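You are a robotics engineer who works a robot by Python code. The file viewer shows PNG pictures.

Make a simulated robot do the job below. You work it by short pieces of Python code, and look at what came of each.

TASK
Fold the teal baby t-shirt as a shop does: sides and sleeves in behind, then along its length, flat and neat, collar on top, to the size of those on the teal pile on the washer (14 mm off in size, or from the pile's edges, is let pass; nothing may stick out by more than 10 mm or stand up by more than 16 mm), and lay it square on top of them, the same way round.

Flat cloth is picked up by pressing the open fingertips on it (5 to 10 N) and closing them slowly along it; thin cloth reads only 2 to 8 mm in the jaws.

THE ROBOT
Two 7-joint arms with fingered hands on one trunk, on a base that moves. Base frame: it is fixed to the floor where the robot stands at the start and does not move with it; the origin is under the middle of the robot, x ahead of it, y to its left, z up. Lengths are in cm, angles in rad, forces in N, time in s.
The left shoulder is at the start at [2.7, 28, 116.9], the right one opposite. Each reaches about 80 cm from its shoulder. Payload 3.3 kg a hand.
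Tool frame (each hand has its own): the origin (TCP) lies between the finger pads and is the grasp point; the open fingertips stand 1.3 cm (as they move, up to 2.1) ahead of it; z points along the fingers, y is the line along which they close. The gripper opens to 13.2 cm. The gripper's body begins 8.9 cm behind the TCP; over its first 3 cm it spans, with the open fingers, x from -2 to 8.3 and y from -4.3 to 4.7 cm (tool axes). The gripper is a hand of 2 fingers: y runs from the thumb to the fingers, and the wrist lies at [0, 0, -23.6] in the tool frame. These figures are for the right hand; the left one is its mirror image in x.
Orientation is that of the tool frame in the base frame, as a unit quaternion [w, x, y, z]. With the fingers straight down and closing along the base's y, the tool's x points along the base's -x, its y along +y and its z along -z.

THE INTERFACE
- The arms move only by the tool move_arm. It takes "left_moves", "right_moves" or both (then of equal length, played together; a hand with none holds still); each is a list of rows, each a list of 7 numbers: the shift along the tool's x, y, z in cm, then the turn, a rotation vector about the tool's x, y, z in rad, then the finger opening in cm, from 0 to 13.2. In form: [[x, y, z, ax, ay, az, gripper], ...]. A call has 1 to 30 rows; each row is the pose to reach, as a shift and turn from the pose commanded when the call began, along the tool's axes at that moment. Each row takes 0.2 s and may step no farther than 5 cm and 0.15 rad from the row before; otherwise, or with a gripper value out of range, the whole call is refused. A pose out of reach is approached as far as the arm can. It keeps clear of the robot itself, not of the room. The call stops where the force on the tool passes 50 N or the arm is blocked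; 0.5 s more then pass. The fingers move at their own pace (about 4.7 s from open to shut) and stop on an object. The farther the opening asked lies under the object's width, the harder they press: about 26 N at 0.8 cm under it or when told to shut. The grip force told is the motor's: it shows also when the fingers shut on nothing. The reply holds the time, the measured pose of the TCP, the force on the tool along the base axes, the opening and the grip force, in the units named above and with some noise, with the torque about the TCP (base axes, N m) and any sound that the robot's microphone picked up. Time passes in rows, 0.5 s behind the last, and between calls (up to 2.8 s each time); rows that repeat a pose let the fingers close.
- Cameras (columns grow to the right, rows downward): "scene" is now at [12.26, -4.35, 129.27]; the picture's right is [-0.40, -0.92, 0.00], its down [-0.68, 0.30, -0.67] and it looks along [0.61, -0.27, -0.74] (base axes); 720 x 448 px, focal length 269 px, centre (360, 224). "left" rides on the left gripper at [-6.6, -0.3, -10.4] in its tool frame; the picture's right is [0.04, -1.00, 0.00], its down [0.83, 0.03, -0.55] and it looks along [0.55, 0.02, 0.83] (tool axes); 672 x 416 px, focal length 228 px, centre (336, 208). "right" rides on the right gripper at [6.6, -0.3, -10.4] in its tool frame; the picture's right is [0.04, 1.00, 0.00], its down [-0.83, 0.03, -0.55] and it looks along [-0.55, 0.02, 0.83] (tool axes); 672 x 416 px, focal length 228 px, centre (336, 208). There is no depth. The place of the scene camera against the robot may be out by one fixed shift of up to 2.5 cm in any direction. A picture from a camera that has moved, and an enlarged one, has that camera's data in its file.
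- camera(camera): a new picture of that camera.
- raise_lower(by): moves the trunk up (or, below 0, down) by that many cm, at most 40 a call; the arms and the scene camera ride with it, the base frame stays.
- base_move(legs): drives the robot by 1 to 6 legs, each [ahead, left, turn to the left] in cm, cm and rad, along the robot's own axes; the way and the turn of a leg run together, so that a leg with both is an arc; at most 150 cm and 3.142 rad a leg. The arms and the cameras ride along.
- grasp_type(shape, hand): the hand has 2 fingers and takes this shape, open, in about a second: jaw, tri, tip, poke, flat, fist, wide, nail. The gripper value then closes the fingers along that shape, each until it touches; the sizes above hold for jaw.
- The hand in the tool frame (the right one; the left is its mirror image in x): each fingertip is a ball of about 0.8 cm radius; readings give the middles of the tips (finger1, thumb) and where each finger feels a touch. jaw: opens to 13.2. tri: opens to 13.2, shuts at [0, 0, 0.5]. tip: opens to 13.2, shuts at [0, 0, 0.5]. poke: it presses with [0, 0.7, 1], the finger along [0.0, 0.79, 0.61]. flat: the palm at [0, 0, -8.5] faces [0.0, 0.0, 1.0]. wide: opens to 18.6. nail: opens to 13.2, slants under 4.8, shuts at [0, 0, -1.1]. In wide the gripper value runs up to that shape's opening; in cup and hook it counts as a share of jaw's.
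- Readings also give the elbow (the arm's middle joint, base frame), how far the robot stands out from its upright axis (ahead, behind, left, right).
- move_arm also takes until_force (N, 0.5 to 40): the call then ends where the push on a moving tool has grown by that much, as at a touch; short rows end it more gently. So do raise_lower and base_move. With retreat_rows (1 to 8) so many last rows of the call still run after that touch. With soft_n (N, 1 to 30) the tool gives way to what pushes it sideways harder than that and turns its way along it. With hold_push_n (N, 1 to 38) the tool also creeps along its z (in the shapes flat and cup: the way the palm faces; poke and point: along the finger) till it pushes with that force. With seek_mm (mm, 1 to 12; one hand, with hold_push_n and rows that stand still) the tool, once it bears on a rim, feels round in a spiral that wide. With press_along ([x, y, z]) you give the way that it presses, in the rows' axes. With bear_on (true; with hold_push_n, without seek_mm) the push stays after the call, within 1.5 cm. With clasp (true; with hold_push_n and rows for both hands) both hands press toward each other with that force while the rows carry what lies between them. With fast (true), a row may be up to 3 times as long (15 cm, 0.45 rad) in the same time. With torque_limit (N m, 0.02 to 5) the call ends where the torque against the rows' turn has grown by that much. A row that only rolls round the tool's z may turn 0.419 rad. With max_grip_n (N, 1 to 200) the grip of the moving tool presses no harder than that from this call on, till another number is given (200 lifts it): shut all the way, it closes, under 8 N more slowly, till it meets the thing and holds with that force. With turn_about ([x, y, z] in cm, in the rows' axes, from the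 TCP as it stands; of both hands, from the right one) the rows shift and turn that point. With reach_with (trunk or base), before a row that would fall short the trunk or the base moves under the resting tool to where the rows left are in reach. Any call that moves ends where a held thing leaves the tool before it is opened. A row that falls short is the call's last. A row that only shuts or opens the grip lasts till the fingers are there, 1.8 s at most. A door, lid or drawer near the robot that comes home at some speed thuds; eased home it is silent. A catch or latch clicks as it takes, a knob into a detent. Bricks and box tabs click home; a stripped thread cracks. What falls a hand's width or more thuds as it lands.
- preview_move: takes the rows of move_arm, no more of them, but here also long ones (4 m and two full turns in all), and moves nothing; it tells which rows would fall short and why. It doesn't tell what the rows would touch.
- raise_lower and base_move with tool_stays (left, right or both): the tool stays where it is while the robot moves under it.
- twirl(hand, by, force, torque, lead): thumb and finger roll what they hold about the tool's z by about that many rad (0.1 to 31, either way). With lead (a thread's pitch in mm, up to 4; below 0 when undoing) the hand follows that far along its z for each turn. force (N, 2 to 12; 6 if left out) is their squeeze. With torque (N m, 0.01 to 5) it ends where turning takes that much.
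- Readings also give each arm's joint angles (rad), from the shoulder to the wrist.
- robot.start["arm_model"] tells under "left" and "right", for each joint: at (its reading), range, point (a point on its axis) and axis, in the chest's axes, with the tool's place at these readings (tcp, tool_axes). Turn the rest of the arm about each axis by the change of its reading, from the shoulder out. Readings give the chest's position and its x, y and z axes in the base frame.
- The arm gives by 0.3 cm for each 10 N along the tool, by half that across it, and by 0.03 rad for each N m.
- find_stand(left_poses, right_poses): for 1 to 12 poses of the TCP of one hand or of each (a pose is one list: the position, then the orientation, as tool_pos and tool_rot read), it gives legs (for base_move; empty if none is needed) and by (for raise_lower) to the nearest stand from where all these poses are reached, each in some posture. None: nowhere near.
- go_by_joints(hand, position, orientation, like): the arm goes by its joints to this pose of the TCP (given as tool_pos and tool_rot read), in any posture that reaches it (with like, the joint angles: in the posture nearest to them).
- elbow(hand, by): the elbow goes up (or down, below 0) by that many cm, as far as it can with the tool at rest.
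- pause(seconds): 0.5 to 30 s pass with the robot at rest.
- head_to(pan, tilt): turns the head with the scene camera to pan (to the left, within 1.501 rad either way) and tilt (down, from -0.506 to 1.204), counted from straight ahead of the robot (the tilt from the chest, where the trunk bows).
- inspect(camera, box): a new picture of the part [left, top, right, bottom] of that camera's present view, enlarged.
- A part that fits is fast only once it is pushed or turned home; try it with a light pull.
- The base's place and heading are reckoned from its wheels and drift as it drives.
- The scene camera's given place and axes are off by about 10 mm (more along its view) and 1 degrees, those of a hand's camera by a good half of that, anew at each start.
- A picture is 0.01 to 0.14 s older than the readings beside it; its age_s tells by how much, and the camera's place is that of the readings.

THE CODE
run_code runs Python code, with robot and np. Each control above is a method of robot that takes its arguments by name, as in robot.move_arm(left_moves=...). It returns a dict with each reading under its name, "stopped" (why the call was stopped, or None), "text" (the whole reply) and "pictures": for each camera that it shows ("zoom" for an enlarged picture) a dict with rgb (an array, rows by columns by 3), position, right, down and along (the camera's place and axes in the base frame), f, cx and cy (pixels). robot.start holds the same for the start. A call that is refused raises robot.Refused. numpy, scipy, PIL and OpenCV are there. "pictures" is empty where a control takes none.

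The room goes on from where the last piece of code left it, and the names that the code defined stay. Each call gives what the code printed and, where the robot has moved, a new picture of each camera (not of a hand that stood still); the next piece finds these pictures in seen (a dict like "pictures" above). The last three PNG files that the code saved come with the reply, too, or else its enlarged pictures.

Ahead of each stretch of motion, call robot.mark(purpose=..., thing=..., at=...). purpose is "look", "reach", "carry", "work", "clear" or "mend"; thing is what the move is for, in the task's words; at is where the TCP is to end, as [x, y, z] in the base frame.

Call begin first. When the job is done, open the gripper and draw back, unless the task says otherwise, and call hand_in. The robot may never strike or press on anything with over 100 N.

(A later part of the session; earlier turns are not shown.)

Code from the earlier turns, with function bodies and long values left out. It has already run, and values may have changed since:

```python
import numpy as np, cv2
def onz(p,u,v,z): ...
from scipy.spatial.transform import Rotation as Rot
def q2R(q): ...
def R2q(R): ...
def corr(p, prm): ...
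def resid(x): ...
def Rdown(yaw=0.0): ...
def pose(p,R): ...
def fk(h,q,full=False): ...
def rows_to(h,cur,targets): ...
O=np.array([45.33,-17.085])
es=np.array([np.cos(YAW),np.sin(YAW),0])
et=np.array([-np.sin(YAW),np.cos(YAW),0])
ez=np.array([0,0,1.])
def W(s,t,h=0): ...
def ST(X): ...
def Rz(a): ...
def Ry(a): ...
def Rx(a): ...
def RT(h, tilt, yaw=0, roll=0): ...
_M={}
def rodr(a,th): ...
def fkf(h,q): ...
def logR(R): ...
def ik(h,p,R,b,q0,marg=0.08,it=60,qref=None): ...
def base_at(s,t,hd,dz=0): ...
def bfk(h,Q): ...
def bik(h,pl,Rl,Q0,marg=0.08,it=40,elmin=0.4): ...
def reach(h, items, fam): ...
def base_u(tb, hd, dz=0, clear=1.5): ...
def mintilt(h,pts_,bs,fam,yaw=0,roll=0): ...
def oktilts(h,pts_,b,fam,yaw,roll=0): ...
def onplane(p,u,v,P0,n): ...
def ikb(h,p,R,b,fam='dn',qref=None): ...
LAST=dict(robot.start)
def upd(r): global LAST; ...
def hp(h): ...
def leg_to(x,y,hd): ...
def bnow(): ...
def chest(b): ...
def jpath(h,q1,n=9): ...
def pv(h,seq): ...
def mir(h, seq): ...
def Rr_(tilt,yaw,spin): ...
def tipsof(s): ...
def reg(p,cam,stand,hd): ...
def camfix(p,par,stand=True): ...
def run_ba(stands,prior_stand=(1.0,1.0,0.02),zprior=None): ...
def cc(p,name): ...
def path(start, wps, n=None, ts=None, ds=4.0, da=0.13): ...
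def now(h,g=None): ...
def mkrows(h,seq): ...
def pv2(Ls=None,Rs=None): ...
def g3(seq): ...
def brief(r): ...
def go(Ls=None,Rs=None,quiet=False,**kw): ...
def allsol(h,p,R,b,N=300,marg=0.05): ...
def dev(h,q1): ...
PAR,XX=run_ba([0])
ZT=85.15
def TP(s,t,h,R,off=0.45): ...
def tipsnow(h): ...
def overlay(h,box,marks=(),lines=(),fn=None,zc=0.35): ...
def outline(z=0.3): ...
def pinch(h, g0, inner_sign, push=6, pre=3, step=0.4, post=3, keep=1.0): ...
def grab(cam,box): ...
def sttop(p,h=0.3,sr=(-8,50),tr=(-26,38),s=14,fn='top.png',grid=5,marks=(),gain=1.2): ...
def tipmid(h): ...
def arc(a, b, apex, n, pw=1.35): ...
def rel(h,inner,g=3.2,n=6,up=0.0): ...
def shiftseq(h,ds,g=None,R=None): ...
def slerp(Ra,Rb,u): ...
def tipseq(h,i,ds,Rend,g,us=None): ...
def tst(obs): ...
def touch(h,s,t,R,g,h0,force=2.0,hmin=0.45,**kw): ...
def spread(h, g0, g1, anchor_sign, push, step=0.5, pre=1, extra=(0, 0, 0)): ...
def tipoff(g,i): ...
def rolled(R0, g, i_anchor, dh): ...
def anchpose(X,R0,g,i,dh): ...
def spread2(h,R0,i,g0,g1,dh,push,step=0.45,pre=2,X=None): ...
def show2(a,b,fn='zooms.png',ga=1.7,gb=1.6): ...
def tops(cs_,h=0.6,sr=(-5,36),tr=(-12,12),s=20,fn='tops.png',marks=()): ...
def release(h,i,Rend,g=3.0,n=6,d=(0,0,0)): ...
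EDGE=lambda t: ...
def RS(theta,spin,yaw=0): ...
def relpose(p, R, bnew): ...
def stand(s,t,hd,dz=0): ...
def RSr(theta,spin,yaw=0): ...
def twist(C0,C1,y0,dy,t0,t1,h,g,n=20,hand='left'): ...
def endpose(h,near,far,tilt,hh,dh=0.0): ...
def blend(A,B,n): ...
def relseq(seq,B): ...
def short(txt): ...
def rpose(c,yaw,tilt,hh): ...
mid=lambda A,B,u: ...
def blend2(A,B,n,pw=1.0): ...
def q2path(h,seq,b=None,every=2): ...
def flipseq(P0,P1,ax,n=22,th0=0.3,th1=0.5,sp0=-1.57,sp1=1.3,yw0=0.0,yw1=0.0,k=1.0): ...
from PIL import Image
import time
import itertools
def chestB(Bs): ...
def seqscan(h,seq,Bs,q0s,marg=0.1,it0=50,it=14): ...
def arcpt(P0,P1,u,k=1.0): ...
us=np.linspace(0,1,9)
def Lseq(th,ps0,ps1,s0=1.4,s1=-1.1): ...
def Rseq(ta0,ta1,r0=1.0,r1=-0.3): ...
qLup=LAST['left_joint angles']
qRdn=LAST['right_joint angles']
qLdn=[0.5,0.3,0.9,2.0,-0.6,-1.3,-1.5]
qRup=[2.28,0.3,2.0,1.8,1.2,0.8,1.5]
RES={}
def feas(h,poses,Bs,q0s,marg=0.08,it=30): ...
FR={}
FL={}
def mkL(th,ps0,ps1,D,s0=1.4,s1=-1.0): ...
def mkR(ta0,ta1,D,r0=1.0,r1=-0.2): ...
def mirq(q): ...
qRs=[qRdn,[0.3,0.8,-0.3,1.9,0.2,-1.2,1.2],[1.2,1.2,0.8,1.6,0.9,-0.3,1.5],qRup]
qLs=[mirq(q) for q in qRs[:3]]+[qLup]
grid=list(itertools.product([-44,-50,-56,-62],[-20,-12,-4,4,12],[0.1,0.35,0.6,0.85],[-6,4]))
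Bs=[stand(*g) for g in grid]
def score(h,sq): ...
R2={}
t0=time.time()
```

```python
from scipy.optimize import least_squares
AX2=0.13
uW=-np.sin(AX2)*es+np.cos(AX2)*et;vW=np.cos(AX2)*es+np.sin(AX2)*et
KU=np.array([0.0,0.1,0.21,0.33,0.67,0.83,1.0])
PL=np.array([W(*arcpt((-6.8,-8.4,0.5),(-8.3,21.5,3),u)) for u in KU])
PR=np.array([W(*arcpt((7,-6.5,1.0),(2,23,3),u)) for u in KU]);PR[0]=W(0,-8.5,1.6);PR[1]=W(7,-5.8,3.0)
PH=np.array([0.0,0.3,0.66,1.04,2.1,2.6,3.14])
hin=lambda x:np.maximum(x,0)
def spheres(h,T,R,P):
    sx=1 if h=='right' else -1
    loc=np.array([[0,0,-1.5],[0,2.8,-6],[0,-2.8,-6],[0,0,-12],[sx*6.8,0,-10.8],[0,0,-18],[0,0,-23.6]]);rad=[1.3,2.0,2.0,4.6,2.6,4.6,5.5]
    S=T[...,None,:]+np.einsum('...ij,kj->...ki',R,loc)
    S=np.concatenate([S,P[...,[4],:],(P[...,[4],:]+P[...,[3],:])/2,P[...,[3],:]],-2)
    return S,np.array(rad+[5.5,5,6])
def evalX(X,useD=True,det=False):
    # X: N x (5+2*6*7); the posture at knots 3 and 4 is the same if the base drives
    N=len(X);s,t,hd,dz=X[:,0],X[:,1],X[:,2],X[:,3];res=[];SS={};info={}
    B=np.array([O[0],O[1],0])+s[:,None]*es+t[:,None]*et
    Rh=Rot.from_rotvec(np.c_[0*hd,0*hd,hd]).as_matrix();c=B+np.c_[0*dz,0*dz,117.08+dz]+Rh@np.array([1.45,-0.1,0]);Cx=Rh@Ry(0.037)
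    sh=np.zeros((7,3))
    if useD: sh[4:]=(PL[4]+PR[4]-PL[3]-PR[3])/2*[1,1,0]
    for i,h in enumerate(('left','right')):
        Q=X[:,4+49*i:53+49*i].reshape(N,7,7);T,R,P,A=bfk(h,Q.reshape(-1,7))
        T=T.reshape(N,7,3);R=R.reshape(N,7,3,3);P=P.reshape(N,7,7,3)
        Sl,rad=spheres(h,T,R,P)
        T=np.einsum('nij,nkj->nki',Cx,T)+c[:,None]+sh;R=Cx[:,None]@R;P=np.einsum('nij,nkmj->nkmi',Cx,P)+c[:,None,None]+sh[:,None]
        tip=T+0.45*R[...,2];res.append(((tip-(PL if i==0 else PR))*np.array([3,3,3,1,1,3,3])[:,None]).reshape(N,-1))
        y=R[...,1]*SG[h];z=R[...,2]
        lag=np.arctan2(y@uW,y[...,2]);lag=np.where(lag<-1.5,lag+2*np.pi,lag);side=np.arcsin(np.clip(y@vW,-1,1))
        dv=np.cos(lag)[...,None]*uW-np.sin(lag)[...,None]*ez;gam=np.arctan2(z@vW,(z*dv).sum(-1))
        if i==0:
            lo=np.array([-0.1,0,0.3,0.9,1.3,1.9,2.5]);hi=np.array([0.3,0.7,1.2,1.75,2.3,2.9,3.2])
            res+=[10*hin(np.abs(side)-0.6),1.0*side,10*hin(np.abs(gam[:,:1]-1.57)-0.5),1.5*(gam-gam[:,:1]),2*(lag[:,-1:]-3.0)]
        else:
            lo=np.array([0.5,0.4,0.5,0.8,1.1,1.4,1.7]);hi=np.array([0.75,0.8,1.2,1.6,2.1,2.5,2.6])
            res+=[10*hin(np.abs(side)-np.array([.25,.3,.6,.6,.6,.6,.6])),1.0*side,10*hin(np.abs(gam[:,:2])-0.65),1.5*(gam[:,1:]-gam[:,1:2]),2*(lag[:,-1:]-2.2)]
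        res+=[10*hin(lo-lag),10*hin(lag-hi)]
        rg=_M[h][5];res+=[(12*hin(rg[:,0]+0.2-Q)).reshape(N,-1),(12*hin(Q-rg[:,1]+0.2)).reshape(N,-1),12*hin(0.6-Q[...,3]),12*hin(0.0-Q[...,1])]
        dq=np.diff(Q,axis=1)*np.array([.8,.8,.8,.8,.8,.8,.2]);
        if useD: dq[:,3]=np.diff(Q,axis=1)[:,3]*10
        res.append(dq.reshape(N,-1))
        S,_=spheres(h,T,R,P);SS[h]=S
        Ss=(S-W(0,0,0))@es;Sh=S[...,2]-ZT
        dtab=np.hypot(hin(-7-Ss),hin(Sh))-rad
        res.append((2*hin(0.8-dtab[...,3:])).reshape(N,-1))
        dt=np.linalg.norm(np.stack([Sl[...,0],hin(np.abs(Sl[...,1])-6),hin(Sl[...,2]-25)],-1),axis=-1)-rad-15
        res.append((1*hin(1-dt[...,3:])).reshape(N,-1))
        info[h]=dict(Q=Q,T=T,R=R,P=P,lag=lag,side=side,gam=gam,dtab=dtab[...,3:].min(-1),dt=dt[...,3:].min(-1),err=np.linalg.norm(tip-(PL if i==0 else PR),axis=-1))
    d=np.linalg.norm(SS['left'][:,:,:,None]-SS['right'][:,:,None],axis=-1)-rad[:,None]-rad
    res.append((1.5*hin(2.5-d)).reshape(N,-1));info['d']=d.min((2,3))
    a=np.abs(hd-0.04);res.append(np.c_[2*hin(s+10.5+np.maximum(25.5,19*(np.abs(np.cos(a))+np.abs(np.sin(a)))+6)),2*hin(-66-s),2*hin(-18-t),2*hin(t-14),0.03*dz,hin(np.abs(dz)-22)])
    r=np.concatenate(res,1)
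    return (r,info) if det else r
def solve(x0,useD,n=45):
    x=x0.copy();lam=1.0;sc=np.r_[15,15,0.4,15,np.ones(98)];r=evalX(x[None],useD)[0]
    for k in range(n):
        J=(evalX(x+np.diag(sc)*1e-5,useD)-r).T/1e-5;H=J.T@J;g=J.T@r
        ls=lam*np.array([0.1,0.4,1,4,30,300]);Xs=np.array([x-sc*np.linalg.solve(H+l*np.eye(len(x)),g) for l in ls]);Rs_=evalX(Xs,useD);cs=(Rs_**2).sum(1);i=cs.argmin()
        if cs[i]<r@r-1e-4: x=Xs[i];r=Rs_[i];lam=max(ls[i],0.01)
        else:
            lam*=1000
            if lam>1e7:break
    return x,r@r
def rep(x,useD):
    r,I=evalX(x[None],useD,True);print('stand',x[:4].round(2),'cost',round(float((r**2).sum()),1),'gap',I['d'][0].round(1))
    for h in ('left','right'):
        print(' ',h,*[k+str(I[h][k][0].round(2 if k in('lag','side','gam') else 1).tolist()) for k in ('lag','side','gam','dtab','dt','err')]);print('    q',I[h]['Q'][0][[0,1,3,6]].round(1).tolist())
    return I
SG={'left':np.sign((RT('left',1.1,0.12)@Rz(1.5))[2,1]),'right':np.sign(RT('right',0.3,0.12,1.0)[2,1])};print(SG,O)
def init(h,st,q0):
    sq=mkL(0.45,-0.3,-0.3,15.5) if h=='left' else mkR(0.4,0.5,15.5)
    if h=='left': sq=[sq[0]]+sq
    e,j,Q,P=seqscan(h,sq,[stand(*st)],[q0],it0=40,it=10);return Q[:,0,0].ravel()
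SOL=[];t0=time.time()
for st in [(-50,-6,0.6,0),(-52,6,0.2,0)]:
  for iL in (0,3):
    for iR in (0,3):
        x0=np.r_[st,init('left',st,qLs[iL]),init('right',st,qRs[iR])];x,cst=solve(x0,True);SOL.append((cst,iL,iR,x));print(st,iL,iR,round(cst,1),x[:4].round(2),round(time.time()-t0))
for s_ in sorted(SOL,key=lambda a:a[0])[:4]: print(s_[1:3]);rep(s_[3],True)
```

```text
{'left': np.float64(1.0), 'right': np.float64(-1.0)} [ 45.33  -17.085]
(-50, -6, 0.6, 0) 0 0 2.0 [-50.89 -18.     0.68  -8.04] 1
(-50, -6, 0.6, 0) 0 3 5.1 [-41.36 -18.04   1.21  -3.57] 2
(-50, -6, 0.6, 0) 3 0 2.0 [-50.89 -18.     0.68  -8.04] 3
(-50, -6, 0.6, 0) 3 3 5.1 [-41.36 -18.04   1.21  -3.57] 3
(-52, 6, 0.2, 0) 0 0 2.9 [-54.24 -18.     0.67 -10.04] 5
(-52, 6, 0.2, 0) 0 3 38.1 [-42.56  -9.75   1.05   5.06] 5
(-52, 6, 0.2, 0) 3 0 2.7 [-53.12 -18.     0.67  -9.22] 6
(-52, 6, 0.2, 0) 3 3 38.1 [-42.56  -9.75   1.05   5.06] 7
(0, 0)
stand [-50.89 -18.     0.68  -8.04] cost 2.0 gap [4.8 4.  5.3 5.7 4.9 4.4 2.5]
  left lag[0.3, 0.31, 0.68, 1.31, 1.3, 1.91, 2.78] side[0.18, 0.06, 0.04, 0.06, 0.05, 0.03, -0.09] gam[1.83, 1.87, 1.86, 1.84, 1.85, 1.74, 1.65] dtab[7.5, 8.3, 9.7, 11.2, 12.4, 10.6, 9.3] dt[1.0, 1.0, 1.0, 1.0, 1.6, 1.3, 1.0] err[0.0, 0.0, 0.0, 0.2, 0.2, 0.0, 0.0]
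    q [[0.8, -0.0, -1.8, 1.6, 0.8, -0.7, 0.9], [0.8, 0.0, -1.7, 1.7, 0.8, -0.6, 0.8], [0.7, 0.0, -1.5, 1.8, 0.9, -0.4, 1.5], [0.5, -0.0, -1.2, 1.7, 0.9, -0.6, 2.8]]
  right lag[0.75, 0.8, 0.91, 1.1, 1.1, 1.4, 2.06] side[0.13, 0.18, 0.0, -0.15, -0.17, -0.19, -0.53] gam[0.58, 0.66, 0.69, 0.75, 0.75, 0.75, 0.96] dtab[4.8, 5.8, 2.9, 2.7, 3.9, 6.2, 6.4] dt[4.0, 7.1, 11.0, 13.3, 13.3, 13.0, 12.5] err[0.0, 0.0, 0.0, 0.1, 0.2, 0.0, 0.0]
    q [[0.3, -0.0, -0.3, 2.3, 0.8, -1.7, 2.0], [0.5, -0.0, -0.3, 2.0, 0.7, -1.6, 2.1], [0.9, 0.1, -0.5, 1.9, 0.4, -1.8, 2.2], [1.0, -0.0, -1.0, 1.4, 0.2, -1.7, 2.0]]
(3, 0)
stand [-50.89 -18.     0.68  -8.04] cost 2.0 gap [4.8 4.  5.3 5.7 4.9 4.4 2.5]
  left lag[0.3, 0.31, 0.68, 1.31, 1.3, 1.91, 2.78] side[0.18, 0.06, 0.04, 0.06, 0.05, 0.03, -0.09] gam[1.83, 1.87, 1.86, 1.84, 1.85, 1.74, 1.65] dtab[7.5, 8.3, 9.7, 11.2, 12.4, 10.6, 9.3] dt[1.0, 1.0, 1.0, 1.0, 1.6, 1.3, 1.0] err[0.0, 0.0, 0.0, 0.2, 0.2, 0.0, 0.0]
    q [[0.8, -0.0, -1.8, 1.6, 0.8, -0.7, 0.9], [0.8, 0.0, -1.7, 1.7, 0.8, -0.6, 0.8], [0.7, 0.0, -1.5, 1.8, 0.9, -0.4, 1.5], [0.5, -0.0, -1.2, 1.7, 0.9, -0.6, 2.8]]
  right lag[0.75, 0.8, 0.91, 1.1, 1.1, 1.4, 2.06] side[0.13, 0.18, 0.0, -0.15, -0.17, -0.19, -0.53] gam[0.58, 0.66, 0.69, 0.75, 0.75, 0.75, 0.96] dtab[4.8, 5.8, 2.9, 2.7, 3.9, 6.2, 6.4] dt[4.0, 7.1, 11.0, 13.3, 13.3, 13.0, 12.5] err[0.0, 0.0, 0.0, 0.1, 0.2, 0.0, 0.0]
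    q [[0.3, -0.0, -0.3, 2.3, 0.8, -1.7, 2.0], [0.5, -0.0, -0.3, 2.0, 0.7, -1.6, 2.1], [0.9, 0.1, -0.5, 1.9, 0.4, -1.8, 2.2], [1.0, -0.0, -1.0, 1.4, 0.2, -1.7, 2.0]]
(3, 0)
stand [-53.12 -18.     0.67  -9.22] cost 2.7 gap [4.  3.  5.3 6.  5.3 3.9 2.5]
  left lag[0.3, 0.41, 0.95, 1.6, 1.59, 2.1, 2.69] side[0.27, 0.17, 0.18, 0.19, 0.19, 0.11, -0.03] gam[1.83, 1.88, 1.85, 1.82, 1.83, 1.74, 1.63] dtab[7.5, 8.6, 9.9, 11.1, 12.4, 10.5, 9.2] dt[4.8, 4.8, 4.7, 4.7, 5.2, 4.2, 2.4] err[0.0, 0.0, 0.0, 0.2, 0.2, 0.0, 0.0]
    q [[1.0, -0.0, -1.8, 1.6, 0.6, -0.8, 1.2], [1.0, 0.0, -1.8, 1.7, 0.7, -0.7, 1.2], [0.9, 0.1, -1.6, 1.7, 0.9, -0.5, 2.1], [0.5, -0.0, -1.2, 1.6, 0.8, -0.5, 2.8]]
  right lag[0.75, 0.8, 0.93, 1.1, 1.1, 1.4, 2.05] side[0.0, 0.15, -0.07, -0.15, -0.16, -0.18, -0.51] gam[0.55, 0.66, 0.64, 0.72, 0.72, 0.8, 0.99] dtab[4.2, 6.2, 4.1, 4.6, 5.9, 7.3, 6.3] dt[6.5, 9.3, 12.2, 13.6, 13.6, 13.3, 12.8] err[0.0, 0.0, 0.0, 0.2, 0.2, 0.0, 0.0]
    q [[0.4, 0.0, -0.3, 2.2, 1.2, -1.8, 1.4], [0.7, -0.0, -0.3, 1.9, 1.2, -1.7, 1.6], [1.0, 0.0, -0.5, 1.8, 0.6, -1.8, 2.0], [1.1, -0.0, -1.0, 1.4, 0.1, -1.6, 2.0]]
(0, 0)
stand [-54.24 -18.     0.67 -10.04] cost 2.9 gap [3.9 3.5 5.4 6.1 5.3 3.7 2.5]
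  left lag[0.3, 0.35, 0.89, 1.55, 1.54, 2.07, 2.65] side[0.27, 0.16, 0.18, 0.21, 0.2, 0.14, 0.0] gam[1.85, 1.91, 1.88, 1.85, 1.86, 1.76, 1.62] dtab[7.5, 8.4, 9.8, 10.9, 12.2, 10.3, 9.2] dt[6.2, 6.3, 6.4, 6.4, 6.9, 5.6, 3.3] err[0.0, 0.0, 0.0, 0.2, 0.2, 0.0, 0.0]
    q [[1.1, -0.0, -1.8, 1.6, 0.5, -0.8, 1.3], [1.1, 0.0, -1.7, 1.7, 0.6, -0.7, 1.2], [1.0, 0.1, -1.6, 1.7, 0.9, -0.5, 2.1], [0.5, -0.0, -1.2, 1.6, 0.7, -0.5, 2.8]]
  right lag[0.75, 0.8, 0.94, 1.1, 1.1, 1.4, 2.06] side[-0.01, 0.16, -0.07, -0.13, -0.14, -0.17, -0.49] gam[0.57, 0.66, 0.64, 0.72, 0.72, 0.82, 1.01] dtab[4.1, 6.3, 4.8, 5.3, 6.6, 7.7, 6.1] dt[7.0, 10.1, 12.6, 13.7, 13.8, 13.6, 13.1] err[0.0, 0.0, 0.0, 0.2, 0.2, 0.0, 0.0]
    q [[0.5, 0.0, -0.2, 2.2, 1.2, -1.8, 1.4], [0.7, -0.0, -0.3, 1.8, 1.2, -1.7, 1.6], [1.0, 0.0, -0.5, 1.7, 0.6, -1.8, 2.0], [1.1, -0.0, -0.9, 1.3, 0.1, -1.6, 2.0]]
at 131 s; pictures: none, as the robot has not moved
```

```python
SOL0=[]
for cst,iL,iR,x in sorted(SOL,key=lambda a:a[0])[:5:2]+[SOL[1]]:
    x0=x.copy();x0[1]+=8;x1,c1=solve(x0,False,80);SOL0.append((c1,x1))
for c1,x1 in sorted(SOL0,key=lambda a:a[0])[:3]: I=rep(x1,False)
best=sorted(SOL,key=lambda a:a[0])[0][3];r_,I=evalX(best[None],True,True)
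for h in ('left','right'):
    print(h,'elbow',[np.r_[ST(p),p[2]-ZT].round(0).tolist() for p in I[h]['P'][0][:,3]]);print('   wrist',[np.r_[ST(p),p[2]-ZT].round(0).tolist() for p in I[h]['P'][0][:,5]])
c=cc(robot.camera(camera='scene')['pictures']['scene'],'scene')
for nm,uv,zs in [('heater foot',(522,340),(0,10)),('heater foot2',(545,375),(0,10)),('box corner',(582,413),(20,30,40)),('box corner2',(612,404),(20,30,40)),('heater top',(668,108),(100,110,120))]:
    print(nm,[ST(onz(c,*uv,z)).round(0).tolist() for z in zs])
Image.fromarray(robot.start['pictures']['scene']['rgb']).resize((1440,896),Image.LANCZOS).save('s0.png')
```

```text
stand [-49.55 -12.97   0.72  -0.74] cost 3.6 gap [5.8 5.5 7.3 6.9 5.2 3.5 2.5]
  left lag[0.3, 0.13, 0.43, 0.9, 1.55, 2.11, 2.73] side[0.31, 0.05, 0.02, 0.07, -0.01, 0.0, -0.02] gam[2.06, 2.1, 2.08, 2.07, 2.0, 1.93, 1.79] dtab[6.7, 7.6, 8.9, 10.0, 10.4, 9.2, 8.6] dt[1.7, 1.3, 1.0, 1.0, 2.6, 1.1, 1.0] err[0.0, 0.0, 0.0, 0.0, 0.0, 0.0, 0.0]
    q [[0.6, -0.0, -1.5, 1.4, 0.3, -0.3, 1.0], [0.6, -0.0, -1.5, 1.5, 0.4, -0.2, 0.6], [0.4, 0.0, -1.3, 1.5, 0.5, 0.1, 1.2], [0.2, -0.0, -0.8, 1.5, 0.5, -0.0, 2.8]]
  right lag[0.75, 0.8, 0.93, 0.98, 1.1, 1.4, 1.83] side[0.24, 0.27, 0.01, -0.0, -0.15, -0.38, -0.62] gam[0.47, 0.66, 0.66, 0.67, 0.72, 0.86, 1.06] dtab[5.5, 6.8, 6.0, 4.7, 8.7, 10.8, 5.1] dt[2.4, 4.2, 8.8, 11.9, 11.3, 12.2, 12.3] err[0.0, 0.0, 0.0, 0.0, 0.0, 0.0, 0.0]
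    q [[0.2, -0.0, -0.1, 2.3, 1.2, -1.8, 1.5], [0.3, 0.0, -0.2, 2.1, 1.0, -1.5, 1.8], [0.6, 0.2, -0.4, 2.1, 0.5, -1.8, 2.3], [1.1, -0.0, -1.3, 1.2, -0.1, -1.2, 2.7]]
stand [-49.57 -12.96   0.72  -0.78] cost 3.6 gap [5.8 5.5 7.3 6.9 5.2 3.5 2.5]
  left lag[0.3, 0.13, 0.43, 0.9, 1.55, 2.12, 2.73] side[0.31, 0.05, 0.02, 0.07, -0.01, 0.0, -0.02] gam[2.06, 2.1, 2.08, 2.07, 2.0, 1.93, 1.79] dtab[6.7, 7.6, 8.9, 10.0, 10.4, 9.2, 8.6] dt[1.7, 1.3, 1.0, 1.0, 2.6, 1.1, 1.0] err[0.0, 0.0, 0.0, 0.0, 0.0, 0.0, 0.0]
    q [[0.6, -0.0, -1.5, 1.4, 0.3, -0.3, 1.0], [0.6, -0.0, -1.5, 1.5, 0.4, -0.2, 0.6], [0.4, 0.0, -1.3, 1.5, 0.5, 0.1, 1.2], [0.2, -0.0, -0.8, 1.5, 0.5, -0.0, 2.8]]
  right lag[0.75, 0.8, 0.93, 0.99, 1.1, 1.4, 1.83] side[0.24, 0.27, 0.01, -0.0, -0.15, -0.38, -0.62] gam[0.47, 0.66, 0.66, 0.67, 0.72, 0.86, 1.06] dtab[5.5, 6.8, 6.0, 4.7, 8.7, 10.8, 5.1] dt[2.4, 4.3, 8.9, 12.0, 11.3, 12.2, 12.3] err[0.0, 0.0, 0.0, 0.0, 0.0, 0.0, 0.0]
    q [[0.2, -0.0, -0.1, 2.3, 1.2, -1.8, 1.5], [0.3, 0.0, -0.2, 2.1, 1.0, -1.5, 1.8], [0.6, 0.2, -0.4, 2.1, 0.5, -1.8, 2.3], [1.1, -0.0, -1.3, 1.2, -0.1, -1.2, 2.7]]
stand [-40.19 -18.05   1.3    0.49] cost 10.5 gap [ 7.4 13.9 13.6 13.2 11.3 10.7 10.2]
  left lag[0.31, 0.5, 0.3, 0.9, 1.43, 1.98, 2.49] side[0.38, 0.33, 0.12, 0.17, 0.0, -0.01, -0.14] gam[2.03, 2.0, 2.03, 1.97, 1.88, 1.78, 1.67] dtab[6.8, 8.2, 10.2, 11.4, 11.7, 10.4, 9.1] dt[0.7, 0.9, 1.1, 2.7, 5.5, 5.6, 3.6] err[0.1, 0.0, 0.0, 0.0, 0.0, 0.0, 0.0]
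    q [[0.7, -0.1, -1.6, 1.4, -0.1, -0.1, 1.1], [0.7, -0.1, -1.6, 1.5, -0.1, -0.0, 1.2], [0.7, -0.0, -1.5, 1.5, 0.1, 0.1, 1.5], [0.5, -0.1, -1.0, 1.3, 0.0, -0.1, 2.8]]
  right lag[0.75, 0.8, 0.95, 1.15, 1.1, 1.39, 1.6] side[-0.03, -0.04, 0.01, 0.01, 0.01, 0.46, 0.63] gam[-0.46, -0.31, -0.38, -0.38, -0.31, -0.31, -0.18] dtab[4.0, 6.9, 13.5, 17.9, 19.0, 14.3, 10.0] dt[21.4, 26.1, 20.9, 15.5, 13.3, 15.2, 17.0] err[0.0, 0.0, 0.0, 0.0, 0.0, 0.0, 0.0]
    q [[2.1, 0.8, 2.2, 2.2, 1.2, 0.4, -1.8], [2.2, 0.8, 2.2, 2.1, 1.2, 0.3, -1.6], [2.4, 0.2, 2.1, 2.0, 1.3, 0.5, -0.8], [1.8, -0.0, 2.4, 0.6, 1.3, 0.6, 1.1]]
left elbow [[-46.0, 16.0, 3.0], [-46.0, 16.0, 3.0], [-47.0, 16.0, 2.0], [-48.0, 15.0, 1.0], [-49.0, 30.0, 1.0], [-52.0, 29.0, -1.0], [-53.0, 27.0, -2.0]]
   wrist [[-30.0, -4.0, 3.0], [-31.0, -3.0, 4.0], [-31.0, -2.0, 6.0], [-30.0, -1.0, 7.0], [-31.0, 14.0, 8.0], [-32.0, 16.0, 5.0], [-32.0, 16.0, 4.0]]
right elbow [[-24.0, -33.0, -3.0], [-20.0, -30.0, -0.0], [-15.0, -29.0, 3.0], [-13.0, -27.0, 7.0], [-14.0, -12.0, 7.0], [-14.0, -8.0, 10.0], [-15.0, -8.0, 10.0]]
   wrist [[-11.0, -24.0, 17.0], [-6.0, -19.0, 18.0], [-7.0, -17.0, 24.0], [-9.0, -12.0, 28.0], [-11.0, 3.0, 28.0], [-13.0, 13.0, 26.0], [-15.0, 17.0, 19.0]]
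heater foot [[26.0, -72.0], [22.0, -66.0]]
heater foot2 [[11.0, -77.0], [8.0, -71.0]]
box corner [[-5.0, -72.0], [-7.0, -66.0], [-9.0, -59.0]]
box corner2 [[-2.0, -84.0], [-4.0, -76.0], [-6.0, -68.0]]
heater top [[47.0, -73.0], [23.0, -48.0], [-1.0, -24.0]]
at 131 s; pictures: s0.png
```

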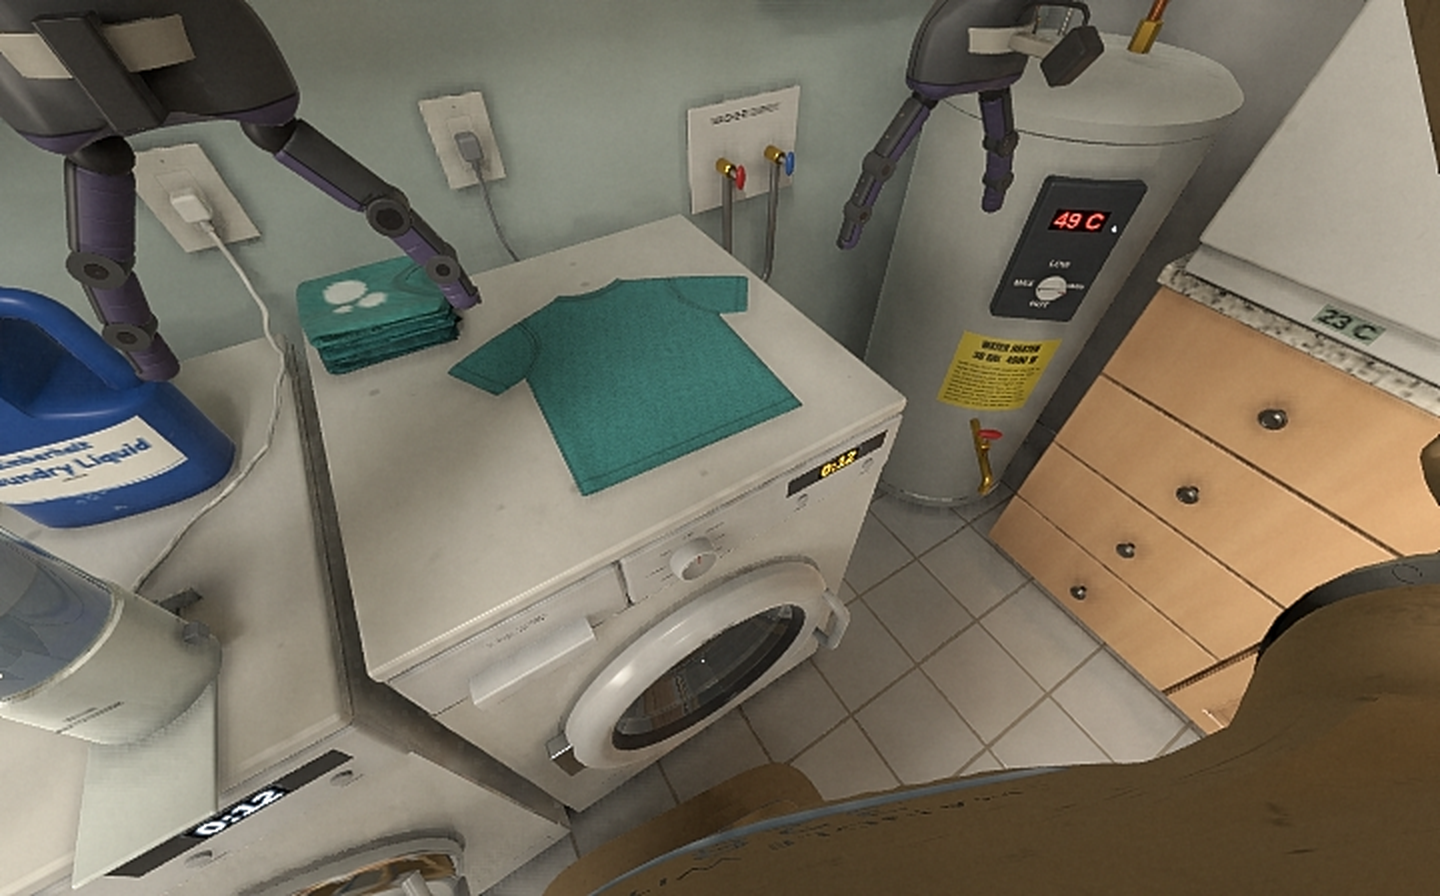

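```python
c0=corr(robot.start['pictures']['scene'],PAR['scene'])
for uv in [(495,269),(581,346),(580,140),(718,216)]: print([ST(onz(c0,*uv,z)).round(0).tolist() for z in (0,8,90)])
def carry1(yw,sp,thp=1.15):
    o=[]
    for p,th,s_,y_ in [((-9.5,14.3,0.5),0.55,sp,yw),((-6.5,14.3,1.5),0.55,sp,yw),((-4,14.3,9),0.8,sp,yw),((3,14.3,17),thp,sp,yw),((3,14.3,18),thp,sp/2,yw),((3,14.3,18),thp,0,yw),((3,14.3,18),thp,-sp/2,yw),((3,14.3,18),thp,-sp,yw)]:
        R=RSr(th,s_,y_);o.append((TP(*p,R),R,0))
    return o
grid=list(itertools.product([-43,-50,-57,-64],[-13,-4,5,14,23],[0.2,0.5,0.72,0.95],[0,10]));Bs=[stand(*g) for g in grid]
for yw in (0.1,0.45):
  for sp in (1.57,-1.57):
    for thp in (0.95,1.2):
        e,j,Q,P=seqscan('right',carry1(yw,sp,thp),Bs,qRs[:2]+[qRup],marg=0.1,it0=35,it=12)
        ok=(e<0.3)&(j<1.3)&~((Q[...,1]<-0.05)&(Q[...,0]<0.6)).any(0)
        print(yw,sp,thp,[(grid[k],np.where(ok[k])[0].tolist()) for k in np.where(ok.any(1))[0]][:14])
grid2=list(itertools.product([-42,-45],[10,17,24,30],[0.75,0.95,1.2],[0,8]));B2=[stand(*g) for g in grid2]
for sp in (1.57,-1.57):
    sq=[(TP(*p,RSr(th,sp,0)),RSr(th,sp,0),0) for p,th in [((40,27,22),0.75),((46,27,17.5),0.7),((40,27,14),0.65),((36,27,8),0.6),((30,27,7.5),0.6)]]
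    e,j,Q,P=seqscan('right',sq,B2,qRs[:2]+[qRup],marg=0.08,it0=35,it=15);ok=(e<0.3)
    print(sp,[(grid2[k],np.where(ok[k])[0].tolist()) for k in np.where(ok.any(1))[0]])
    k=np.where(ok.any(1))[0]
    if len(k): print(Q[:,k[0],np.argmax(ok[k[0]])].round(2))
```

```text
[[-1.0, -87.0], [-3.0, -80.0], [-24.0, -15.0]]
[[-49.0, -90.0], [-48.0, -83.0], [-38.0, -16.0]]
[[55.0, -251.0], [49.0, -234.0], [-7.0, -65.0]]
[[-43.0, -243.0], [-43.0, -227.0], [-36.0, -63.0]]
0.1 1.57 0.95 [((-64, 23, 0.2, 0), [0, 1])]
0.1 1.57 1.2 [((-64, 23, 0.2, 0), [0, 1])]
0.1 -1.57 0.95 [((-57, 5, 0.5, 10), [0, 1]), ((-57, 14, 0.2, 0), [0, 1]), ((-57, 14, 0.2, 10), [0, 1]), ((-57, 23, 0.2, 10), [1]), ((-64, -13, 0.95, 0), [0, 1]), ((-64, -13, 0.95, 10), [0, 1]), ((-64, -4, 0.72, 0), [0, 1]), ((-64, -4, 0.72, 10), [0, 1]), ((-64, 5, 0.5, 0), [0, 1]), ((-64, 5, 0.5, 10), [0, 1]), ((-64, 5, 0.72, 10), [0, 1]), ((-64, 14, 0.5, 10), [1]), ((-64, 23, 0.2, 0), [0, 1]), ((-64, 23, 0.2, 10), [0, 1])]
0.1 -1.57 1.2 [((-57, -13, 0.95, 10), [0, 1]), ((-57, -4, 0.72, 10), [0, 1]), ((-57, 5, 0.5, 10), [0, 1]), ((-57, 23, 0.2, 10), [1]), ((-64, 5, 0.72, 10), [0, 1]), ((-64, 14, 0.5, 10), [1]), ((-64, 23, 0.2, 0), [0, 1]), ((-64, 23, 0.2, 10), [0, 1]), ((-64, 23, 0.5, 10), [1])]
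0.45 1.57 0.95 [((-64, -13, 0.95, 0), [0, 1]), ((-64, -4, 0.72, 0), [0, 1])]
0.45 1.57 1.2 [((-64, -13, 0.95, 0), [0, 1]), ((-64, -4, 0.72, 0), [0, 1]), ((-64, 14, 0.95, 10), [2]), ((-64, 23, 0.72, 10), [2])]
0.45 -1.57 0.95 [((-43, 5, 0.2, 10), [0, 1]), ((-50, -13, 0.72, 10), [0, 1]), ((-50, -4, 0.5, 10), [0]), ((-50, 14, 0.2, 10), [1]), ((-57, -13, 0.72, 0), [0, 1]), ((-57, -13, 0.72, 10), [0, 1]), ((-57, -13, 0.95, 10), [0, 1]), ((-57, -4, 0.5, 0), [0, 1]), ((-57, -4, 0.5, 10), [0, 1]), ((-57, -4, 0.72, 10), [0, 1]), ((-57, 5, 0.5, 10), [1]), ((-57, 5, 0.72, 10), [1]), ((-57, 14, 0.2, 10), [0, 1]), ((-64, -13, 0.72, 0), [0, 1])]
0.45 -1.57 1.2 [((-57, -13, 0.95, 10), [0, 1]), ((-57, -4, 0.72, 10), [0, 1]), ((-57, 5, 0.5, 10), [1]), ((-64, -13, 0.95, 0), [0, 1]), ((-64, -13, 0.95, 10), [0, 1]), ((-64, -4, 0.72, 0), [0, 1]), ((-64, -4, 0.72, 10), [0, 1]), ((-64, -4, 0.95, 10), [1]), ((-64, 5, 0.5, 0), [0, 1]), ((-64, 5, 0.5, 10), [0, 1]), ((-64, 5, 0.72, 10), [1]), ((-64, 23, 0.2, 0), [0]), ((-64, 23, 0.2, 10), [0, 1])]
1.57 [((-42, 10, 1.2, 0), [2]), ((-42, 10, 1.2, 8), [0, 1, 2]), ((-42, 17, 0.95, 0), [0, 1]), ((-42, 17, 0.95, 8), [0, 1]), ((-42, 17, 1.2, 0), [2]), ((-42, 17, 1.2, 8), [0, 1, 2]), ((-42, 24, 0.75, 0), [0, 1]), ((-42, 24, 0.75, 8), [0, 1]), ((-42, 24, 0.95, 0), [0, 1, 2]), ((-42, 24, 0.95, 8), [0, 1, 2]), ((-42, 24, 1.2, 0), [2]), ((-42, 24, 1.2, 8), [0, 1, 2]), ((-42, 30, 0.75, 0), [0, 1]), ((-42, 30, 0.75, 8), [0, 1]), ((-42, 30, 0.95, 0), [0, 1, 2]), ((-42, 30, 0.95, 8), [0, 1, 2]), ((-42, 30, 1.2, 0), [2]), ((-42, 30, 1.2, 8), [0, 1, 2]), ((-45, 10, 1.2, 0), [0, 1, 2]), ((-45, 10, 1.2, 8), [0, 1, 2]), ((-45, 17, 0.95, 0), [2]), ((-45, 17, 0.95, 8), [2]), ((-45, 17, 1.2, 0), [0, 1, 2]), ((-45, 17, 1.2, 8), [0, 1, 2]), ((-45, 24, 0.95, 0), [0, 1, 2]),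 ((-45, 24, 0.95, 8), [0, 1, 2]), ((-45, 24, 1.2, 0), [0, 1, 2]), ((-45, 24, 1.2, 8), [0, 1, 2]), ((-45, 30, 0.75, 0), [0, 1, 2]), ((-45, 30, 0.75, 8), [0, 1, 2]), ((-45, 30, 0.95, 0), [0, 1, 2]), ((-45, 30, 0.95, 8), [0, 1, 2]), ((-45, 30, 1.2, 0), [0, 1, 2]), ((-45, 30, 1.2, 8), [0, 1, 2])]
[[ 2.   -0.07  1.76  1.34  0.69  0.16  1.14]
 [ 1.86  0.12  1.82  1.07  0.57  0.15  1.23]
 [ 1.78 -0.15  1.83  1.48  0.48 -0.08  1.26]
 [ 1.64 -0.3   1.9   1.65  0.29 -0.22  1.41]
 [ 1.92 -0.32  2.4   1.86 -0.11 -0.25  1.26]]
-1.57 [((-42, 10, 0.95, 0), [0, 1]), ((-42, 10, 1.2, 0), [0, 1]), ((-42, 10, 1.2, 8), [0, 1]), ((-42, 17, 0.95, 0), [0, 1]), ((-42, 17, 0.95, 8), [0, 1]), ((-42, 17, 1.2, 0), [0, 1]), ((-42, 17, 1.2, 8), [0, 1]), ((-42, 24, 0.75, 0), [0, 1]), ((-42, 24, 0.75, 8), [0, 1]), ((-42, 24, 0.95, 0), [0, 1]), ((-42, 24, 0.95, 8), [0, 1]), ((-42, 24, 1.2, 0), [0, 1]), ((-42, 24, 1.2, 8), [0, 1]), ((-42, 30, 0.75, 0), [0, 1]), ((-42, 30, 0.75, 8), [0, 1]), ((-42, 30, 0.95, 0), [0, 1]), ((-42, 30, 0.95, 8), [0, 1]), ((-42, 30, 1.2, 0), [0, 1]), ((-42, 30, 1.2, 8), [0, 1]), ((-45, 10, 1.2, 0), [0, 1]), ((-45, 10, 1.2, 8), [0, 1]), ((-45, 17, 0.95, 0), [0, 1]), ((-45, 17, 0.95, 8), [0, 1]), ((-45, 17, 1.2, 0), [0, 1]), ((-45, 17, 1.2, 8), [0, 1]), ((-45, 24, 0.95, 0), [0, 1]), ((-45, 24, 0.95, 8), [0, 1]), ((-45, 24, 1.2, 0), [0, 1]), ((-45, 24, 1.2, 8), [0, 1]), ((-45, 30, 0.75, 0), [0, 1]), ((-45, 30, 0.75, 8), [0, 1]), ((-45, 30, 0.95, 0), [0, 1]), ((-45, 30, 0.95, 8), [0, 1]), ((-45, 30, 1.2, 0), [0, 1]), ((-45, 30, 1.2, 8), [0, 1])]
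[[ 1.31  0.41 -0.41  0.93  0.   -1.52  0.73]
 [ 1.47  0.35 -0.51  0.35  0.   -1.06  0.76]
 [ 1.08  0.47 -0.53  1.07  0.08 -1.38  0.86]
 [ 0.92  0.53 -0.71  1.26  0.22 -1.4   0.99]
 [ 0.88  0.59 -0.88  1.51  0.32 -1.59  1.07]]
at 131 s; pictures: none, as the robot has not moved
```

```python
NK=9
PL=np.array([W(*p) for p in [(-7.0,-8.6,0.3),(-6.0,-6.8,7.2),(-6.0,-6.8,7.2),(-6.2,-4.0,8.5),(-6.6,0.5,12),(-7.6,12.5,12),(-8.0,17.5,7.5),(-8.3,21.5,3),(-8.3,21.5,3)]])
PR=np.array([W(*p) for p in [(2,-13,3.5),(1.5,-6.5,3.0),(5.3,-5.6,4.2),(5.3,-2.5,8.5),(4.9,2,12),(3.6,14,12),(2.8,19,7.5),(2.2,23,3.2),(2.2,26,4)]])
def spheres2(h,T,R,P,g):
    sx=1 if h=='right' else -1;g=np.array(g,float);o=np.ones_like(g)
    loc=np.stack([np.c_[0*o,0.85+g/2,0.5*o],np.c_[0*o,-0.85-g/2,0.5*o],np.c_[0*o,2.4+g/3,-3*o],np.c_[0*o,-2.4-g/3,-3*o],np.c_[0*o,3.1+g/8,-7*o],np.c_[0*o,-3.1-g/8,-7*o],np.c_[0*o,0*o,-12*o],np.c_[sx*6.8*o,0*o,-10.8*o],np.c_[0*o,0*o,-18*o],np.c_[0*o,0*o,-23.6*o]],1)
    S=T[...,None,:]+np.einsum('nkij,kmj->nkmi',R,loc)
    S=np.concatenate([S,P[...,[4],:],(P[...,[4],:]+P[...,[3],:])/2,P[...,[3],:]],-2)
    return S,np.array([0.9,0.9,1.3,1.3,1.5,1.5,4.4,2.6,4.6,5.5,5.5,5,6])
GG={'left':[3.5,0,0,0,0,0,0,0,2.5],'right':[3.5,3.5,3.5,0,0,0,0,0,3.5]}
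def evalX(X,useD=True,det=False):
    N=len(X);s,t,hd,dz=X[:,0],X[:,1],X[:,2],X[:,3];res=[];SS={};info={};K=NK
    B=np.array([O[0],O[1],0])+s[:,None]*es+t[:,None]*et
    Rh=Rot.from_rotvec(np.c_[0*hd,0*hd,hd]).as_matrix();c=B+np.c_[0*dz,0*dz,117.08+dz]+Rh@np.array([1.45,-0.1,0]);Cx=Rh@Ry(0.037)
    sh=np.zeros((K,3))
    if useD: sh[5:]=(PL[5]+PR[5]-PL[4]-PR[4])/2*[1,1,0]
    for i,h in enumerate(('left','right')):
        Q=X[:,4+7*K*i:4+7*K*(i+1)].reshape(N,K,7);T,R,P,A=bfk(h,Q.reshape(-1,7))
        T=T.reshape(N,K,3);R=R.reshape(N,K,3,3);P=P.reshape(N,K,7,3)
        Sl,rad=spheres2(h,T,R,P,GG[h])
        T=np.einsum('nij,nkj->nki',Cx,T)+c[:,None]+sh;R=Cx[:,None]@R;P=np.einsum('nij,nkmj->nkmi',Cx,P)+c[:,None,None]+sh[:,None]
        tip=T+0.45*R[...,2];res.append(((tip-(PL if i==0 else PR))*np.array([3,3,3,2,1,1,2,3,3])[:,None]).reshape(N,-1))
        y=R[...,1]*SG[h];z=R[...,2]
        lag=np.arctan2(y@uW,y[...,2]);lag=np.where(lag<-1.5,lag+2*np.pi,lag);side=np.arcsin(np.clip(y@vW,-1,1))
        dv=np.cos(lag)[...,None]*uW-np.sin(lag)[...,None]*ez;gam=np.arctan2(z@vW,(z*dv).sum(-1))
        if i==0:
            lo=np.array([-0.1,0.2,0.2,0.4,0.9,1.3,1.9,2.6,2.6]);hi=np.array([0.25,0.8,0.8,1.2,1.75,2.3,2.9,3.2,3.2])
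            res+=[10*hin(np.abs(side)-0.5),0.7*side,10*hin(np.abs(gam[:,:1]-1.57)-0.35),1.5*(gam-gam[:,:1]),2*(lag[:,-2:-1]-3.0)]
        else:
            lo=np.array([0.5,0.5,0.5,0.5,0.8,1.1,1.4,1.7,1.7]);hi=np.array([0.75,0.72,0.75,1.2,1.6,2.1,2.5,2.6,2.6])
            res+=[10*hin(np.abs(side)-np.array([.3,.25,.3,.6,.6,.6,.6,.5,.5])),1.0*side,10*hin(np.abs(gam[:,:3])-0.55),1.0*gam[:,1:3],1.5*(gam[:,2:]-gam[:,2:3]),2*(lag[:,-2:-1]-2.2)]
        res+=[10*hin(lo-lag),10*hin(lag-hi)]
        rg=_M[h][5];res+=[(12*hin(rg[:,0]+0.2-Q)).reshape(N,-1),(12*hin(Q-rg[:,1]+0.2)).reshape(N,-1),12*hin(0.7-Q[...,3]),12*hin(-0.2*np.clip(Q[...,0]-0.6,0,1)-Q[...,1])]
        dq=np.diff(Q,axis=1)*np.array([.8,.8,.8,.8,.8,.8,.3])
        if useD: dq[:,4]=np.diff(Q,axis=1)[:,4]*10
        if i==0: dq[:,1]*=10;dq[:,7]*=10
        res.append(dq.reshape(N,-1))
        S,_=spheres2(h,T,R,P,GG[h]);SS[h]=S
        Ss=(S-W(0,0,0))@es;Sh=S[...,2]-ZT
        dtab=np.hypot(hin(-7-Ss),hin(Sh))-rad
        res.append((2*hin(1.5-dtab[...,6:])).reshape(N,-1))
        dt=np.linalg.norm(np.stack([Sl[...,0],hin(np.abs(Sl[...,1])-6),hin(Sl[...,2]-25)],-1),axis=-1)-rad-15
        res.append((1*hin(2.5-dt[...,6:])).reshape(N,-1))
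        info[h]=dict(Q=Q,T=T,R=R,P=P,lag=lag,side=side,gam=gam,dtab=dtab[...,6:].min(-1),dt=dt[...,6:].min(-1),err=np.linalg.norm(tip-(PL if i==0 else PR),axis=-1))
    d=np.linalg.norm(SS['left'][:,:,:,None]-SS['right'][:,:,None],axis=-1)-rad[:,None]-rad
    res.append((1.2*hin(3-d)).reshape(N,-1));info['d']=d.min((2,3))
    a=np.abs(hd-0.04);res.append(np.c_[2*hin(s+12+np.maximum(25.5,19*(np.abs(np.cos(a))+np.abs(np.sin(a)))+6)),2*hin(-68-s),2*hin(TMIN-t),2*hin(t-14),0.03*dz,hin(np.abs(dz)-22)])
    r=np.concatenate(res,1)
    return (r,info) if det else r
def solve(x0,useD,n=60):
    x=x0.copy();lam=1.0;sc=np.r_[15,15,0.4,15,np.ones(len(x)-4)];r=evalX(x[None],useD)[0]
    for k in range(n):
        J=(evalX(x+np.diag(sc)*1e-5,useD)-r).T/1e-5;H=J.T@J;g=J.T@r
        ls=lam*np.array([0.1,0.4,1,4,30,300]);Xs=np.array([x-sc*np.linalg.solve(H+l*np.eye(len(x)),g) for l in ls]);Rs_=evalX(Xs,useD);cs=(Rs_**2).sum(1);i=cs.argmin()
        if cs[i]<r@r-1e-4: x=Xs[i];r=Rs_[i];lam=max(ls[i],0.01)
        else:
            lam*=1000
            if lam>1e7:break
    return x,r@r
def rep(x,useD):
    r,I=evalX(x[None],useD,True);print('stand',x[:4].round(2),'D',useD,'cost',round(float((r**2).sum()),1),'gap',I['d'][0].round(1))
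    for h in ('left','right'):
        print(' ',h,*[k+str(I[h][k][0].round(2 if k in('lag','side','gam') else 0).tolist()) for k in ('lag','side','gam','dtab','dt')]);print('    q',I[h]['Q'][0][[0,2,4,7]].round(1).tolist())
    return I
TMIN=-30
def up9(x): 
    L=x[4:53].reshape(7,7)[[0,1,1,2,3,4,5,6,6]];R_=x[53:].reshape(7,7)[[0,0,1,2,3,4,5,6,6]];return np.r_[x[:4],L.ravel(),R_.ravel()]
S9=[]
for x in (SOL[0][3],SOL[1][3]):
    for D in (True,False):
        x1,c1=solve(up9(x),D,90);S9.append((c1,D,x1));rep(x1,D)
```

```text
stand [-51.44 -20.28   0.77  -3.88] D True cost 3.2 gap [7.5 3.1 3.  5.  5.7 5.6 5.1 3.  3. ]
  left lag[0.25, 0.41, 0.41, 0.84, 1.41, 1.41, 2.03, 2.65, 2.63] side[0.29, 0.11, 0.11, 0.09, 0.05, 0.05, 0.0, -0.1, -0.1] gam[1.75, 1.78, 1.78, 1.74, 1.75, 1.75, 1.67, 1.65, 1.65] dtab[8.0, 9.0, 9.0, 10.0, 11.0, 12.0, 10.0, 9.0, 9.0] dt[2.0, 3.0, 3.0, 3.0, 3.0, 3.0, 2.0, 2.0, 3.0]
    q [[0.8, -0.0, -1.7, 1.5, 0.5, -0.7, 1.0], [0.8, -0.0, -1.6, 1.6, 0.6, -0.5, 1.0], [0.6, 0.0, -1.3, 1.6, 0.7, -0.3, 1.7], [0.4, -0.0, -1.0, 1.5, 0.5, -0.4, 2.8]]
  right lag[0.75, 0.72, 0.75, 0.95, 1.09, 1.1, 1.4, 1.99, 1.7] side[0.08, 0.2, 0.24, 0.01, -0.07, -0.07, -0.1, -0.5, -0.42] gam[0.55, 0.44, 0.56, 0.55, 0.6, 0.6, 0.6, 0.84, 0.8] dtab[7.0, 7.0, 7.0, 5.0, 6.0, 6.0, 9.0, 8.0, 8.0] dt[6.0, 6.0, 7.0, 10.0, 12.0, 12.0, 12.0, 11.0, 12.0]
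    q [[0.3, 0.1, -0.1, 2.3, 1.2, -1.8, 1.5], [0.5, -0.0, -0.2, 2.0, 1.0, -1.7, 1.8], [0.8, 0.1, -0.5, 1.8, 0.5, -1.8, 2.2], [1.1, -0.1, -0.9, 1.1, -0.0, -1.6, 2.2]]
stand [-51.2  -13.83   0.78   0.53] D False cost 7.3 gap [7.5 3.6 4.1 6.  6.2 5.7 4.3 3.  2.7]
  left lag[0.26, 0.21, 0.21, 0.46, 0.9, 1.39, 1.93, 2.61, 2.6] side[0.5, 0.24, 0.24, 0.17, 0.13, 0.03, 0.04, 0.04, 0.04] gam[1.94, 2.03, 2.03, 1.97, 1.95, 1.9, 1.82, 1.71, 1.71] dtab[8.0, 9.0, 9.0, 9.0, 10.0, 10.0, 9.0, 9.0, 9.0] dt[5.0, 5.0, 5.0, 4.0, 3.0, 4.0, 3.0, 2.0, 3.0]
    q [[0.9, -0.1, -1.8, 1.4, 0.2, -0.6, 1.5], [0.9, -0.1, -1.7, 1.5, 0.4, -0.4, 1.1], [0.6, -0.0, -1.4, 1.4, 0.5, -0.0, 1.4], [0.3, -0.0, -0.7, 1.3, 0.3, 0.1, 2.8]]
  right lag[0.75, 0.74, 0.75, 0.94, 1.0, 1.1, 1.4, 1.8, 1.66] side[0.25, 0.26, 0.3, 0.02, 0.0, -0.03, -0.18, -0.52, -0.56] gam[0.56, 0.47, 0.56, 0.55, 0.56, 0.59, 0.69, 0.89, 0.81] dtab[7.0, 7.0, 8.0, 8.0, 7.0, 10.0, 12.0, 7.0, 8.0] dt[4.0, 4.0, 5.0, 8.0, 10.0, 10.0, 11.0, 11.0, 11.0]
    q [[0.1, 0.1, 0.1, 2.4, 1.3, -1.8, 1.4], [0.3, -0.0, -0.1, 2.1, 1.2, -1.7, 1.6], [0.6, 0.1, -0.3, 2.0, 0.6, -1.8, 2.1], [1.1, -0.1, -1.1, 0.9, -0.2, -1.3, 2.7]]
stand [-43.32 -20.15   1.16  -2.04] D True cost 5.6 gap [7.  5.7 9.4 9.6 9.5 9.3 8.9 8.7 9.7]
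  left lag[0.26, 0.29, 0.29, 0.65, 1.3, 1.3, 1.9, 2.57, 2.56] side[0.46, 0.17, 0.17, 0.15, 0.2, 0.2, 0.21, 0.09, 0.09] gam[1.93, 1.95, 1.95, 1.92, 1.89, 1.89, 1.71, 1.54, 1.53] dtab[8.0, 9.0, 9.0, 9.0, 10.0, 11.0, 10.0, 10.0, 10.0] dt[2.0, 3.0, 3.0, 3.0, 4.0, 4.0, 3.0, 2.0, 2.0]
    q [[0.9, -0.1, -1.7, 1.6, -0.0, -0.4, 1.4], [0.8, -0.0, -1.6, 1.6, 0.2, -0.2, 1.1], [0.6, -0.0, -1.4, 1.5, 0.2, 0.1, 1.9], [0.4, -0.0, -1.0, 1.4, -0.1, 0.0, 2.8]]
  right lag[0.75, 0.72, 0.75, 1.0, 1.32, 1.33, 1.56, 1.7, 1.66] side[-0.0, 0.0, 0.0, 0.0, -0.01, -0.01, -0.01, -0.01, -0.19] gam[-0.16, -0.16, -0.12, -0.21, -0.18, -0.18, -0.14, -0.02, 0.05] dtab[7.0, 7.0, 8.0, 14.0, 19.0, 19.0, 15.0, 11.0, 12.0] dt[23.0, 23.0, 22.0, 16.0, 10.0, 10.0, 12.0, 13.0, 13.0]
    q [[2.3, 0.7, 2.1, 2.3, 1.3, 0.2, -1.8], [2.2, 0.5, 2.3, 2.2, 1.3, 0.1, -1.5], [2.3, -0.2, 2.3, 1.7, 1.3, 0.5, -0.4], [1.9, -0.2, 2.4, 0.8, 1.3, 0.8, 0.4]]
stand [-41.96 -19.     1.28  -6.85] D False cost 13.0 gap [7.1 6.  9.6 9.6 9.7 9.4 9.  7.4 9. ]
  left lag[0.29, 0.2, 0.2, 0.44, 0.9, 1.39, 1.9, 2.55, 2.54] side[0.5, 0.23, 0.23, 0.15, 0.12, 0.01, -0.0, -0.14, -0.14] gam[2.01, 2.08, 2.08, 2.02, 1.99, 1.91, 1.8, 1.77, 1.76] dtab[7.0, 9.0, 9.0, 9.0, 10.0, 10.0, 9.0, 9.0, 9.0] dt[2.0, 3.0, 3.0, 5.0, 5.0, 7.0, 7.0, 3.0, 3.0]
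    q [[1.2, -0.2, -1.8, 1.6, -0.1, -0.3, 1.7], [1.2, -0.1, -1.7, 1.6, 0.0, -0.2, 1.4], [0.8, -0.0, -1.5, 1.6, 0.2, 0.0, 1.7], [0.5, -0.1, -1.0, 1.4, 0.1, -0.2, 2.8]]
  right lag[0.71, 0.55, 0.58, 0.8, 1.11, 1.24, 1.41, 1.67, 1.62] side[0.0, 0.02, 0.04, 0.02, 0.0, -0.02, -0.04, -0.51, -0.52] gam[-0.34, -0.28, -0.14, -0.23, -0.24, -0.16, -0.09, 0.16, 0.21] dtab[6.0, 5.0, 6.0, 13.0, 18.0, 19.0, 15.0, 11.0, 12.0] dt[24.0, 23.0, 25.0, 18.0, 10.0, 9.0, 12.0, 13.0, 12.0]
    q [[2.5, 0.7, 1.7, 2.3, 1.3, 0.6, -1.8], [2.6, 0.8, 1.9, 2.3, 1.3, 0.3, -1.8], [2.6, 0.0, 2.1, 2.0, 1.3, 0.5, -0.7], [1.9, -0.2, 2.4, 0.7, 1.2, 0.9, 0.0]]
at 131 s; pictures: none, as the robot has not moved
```

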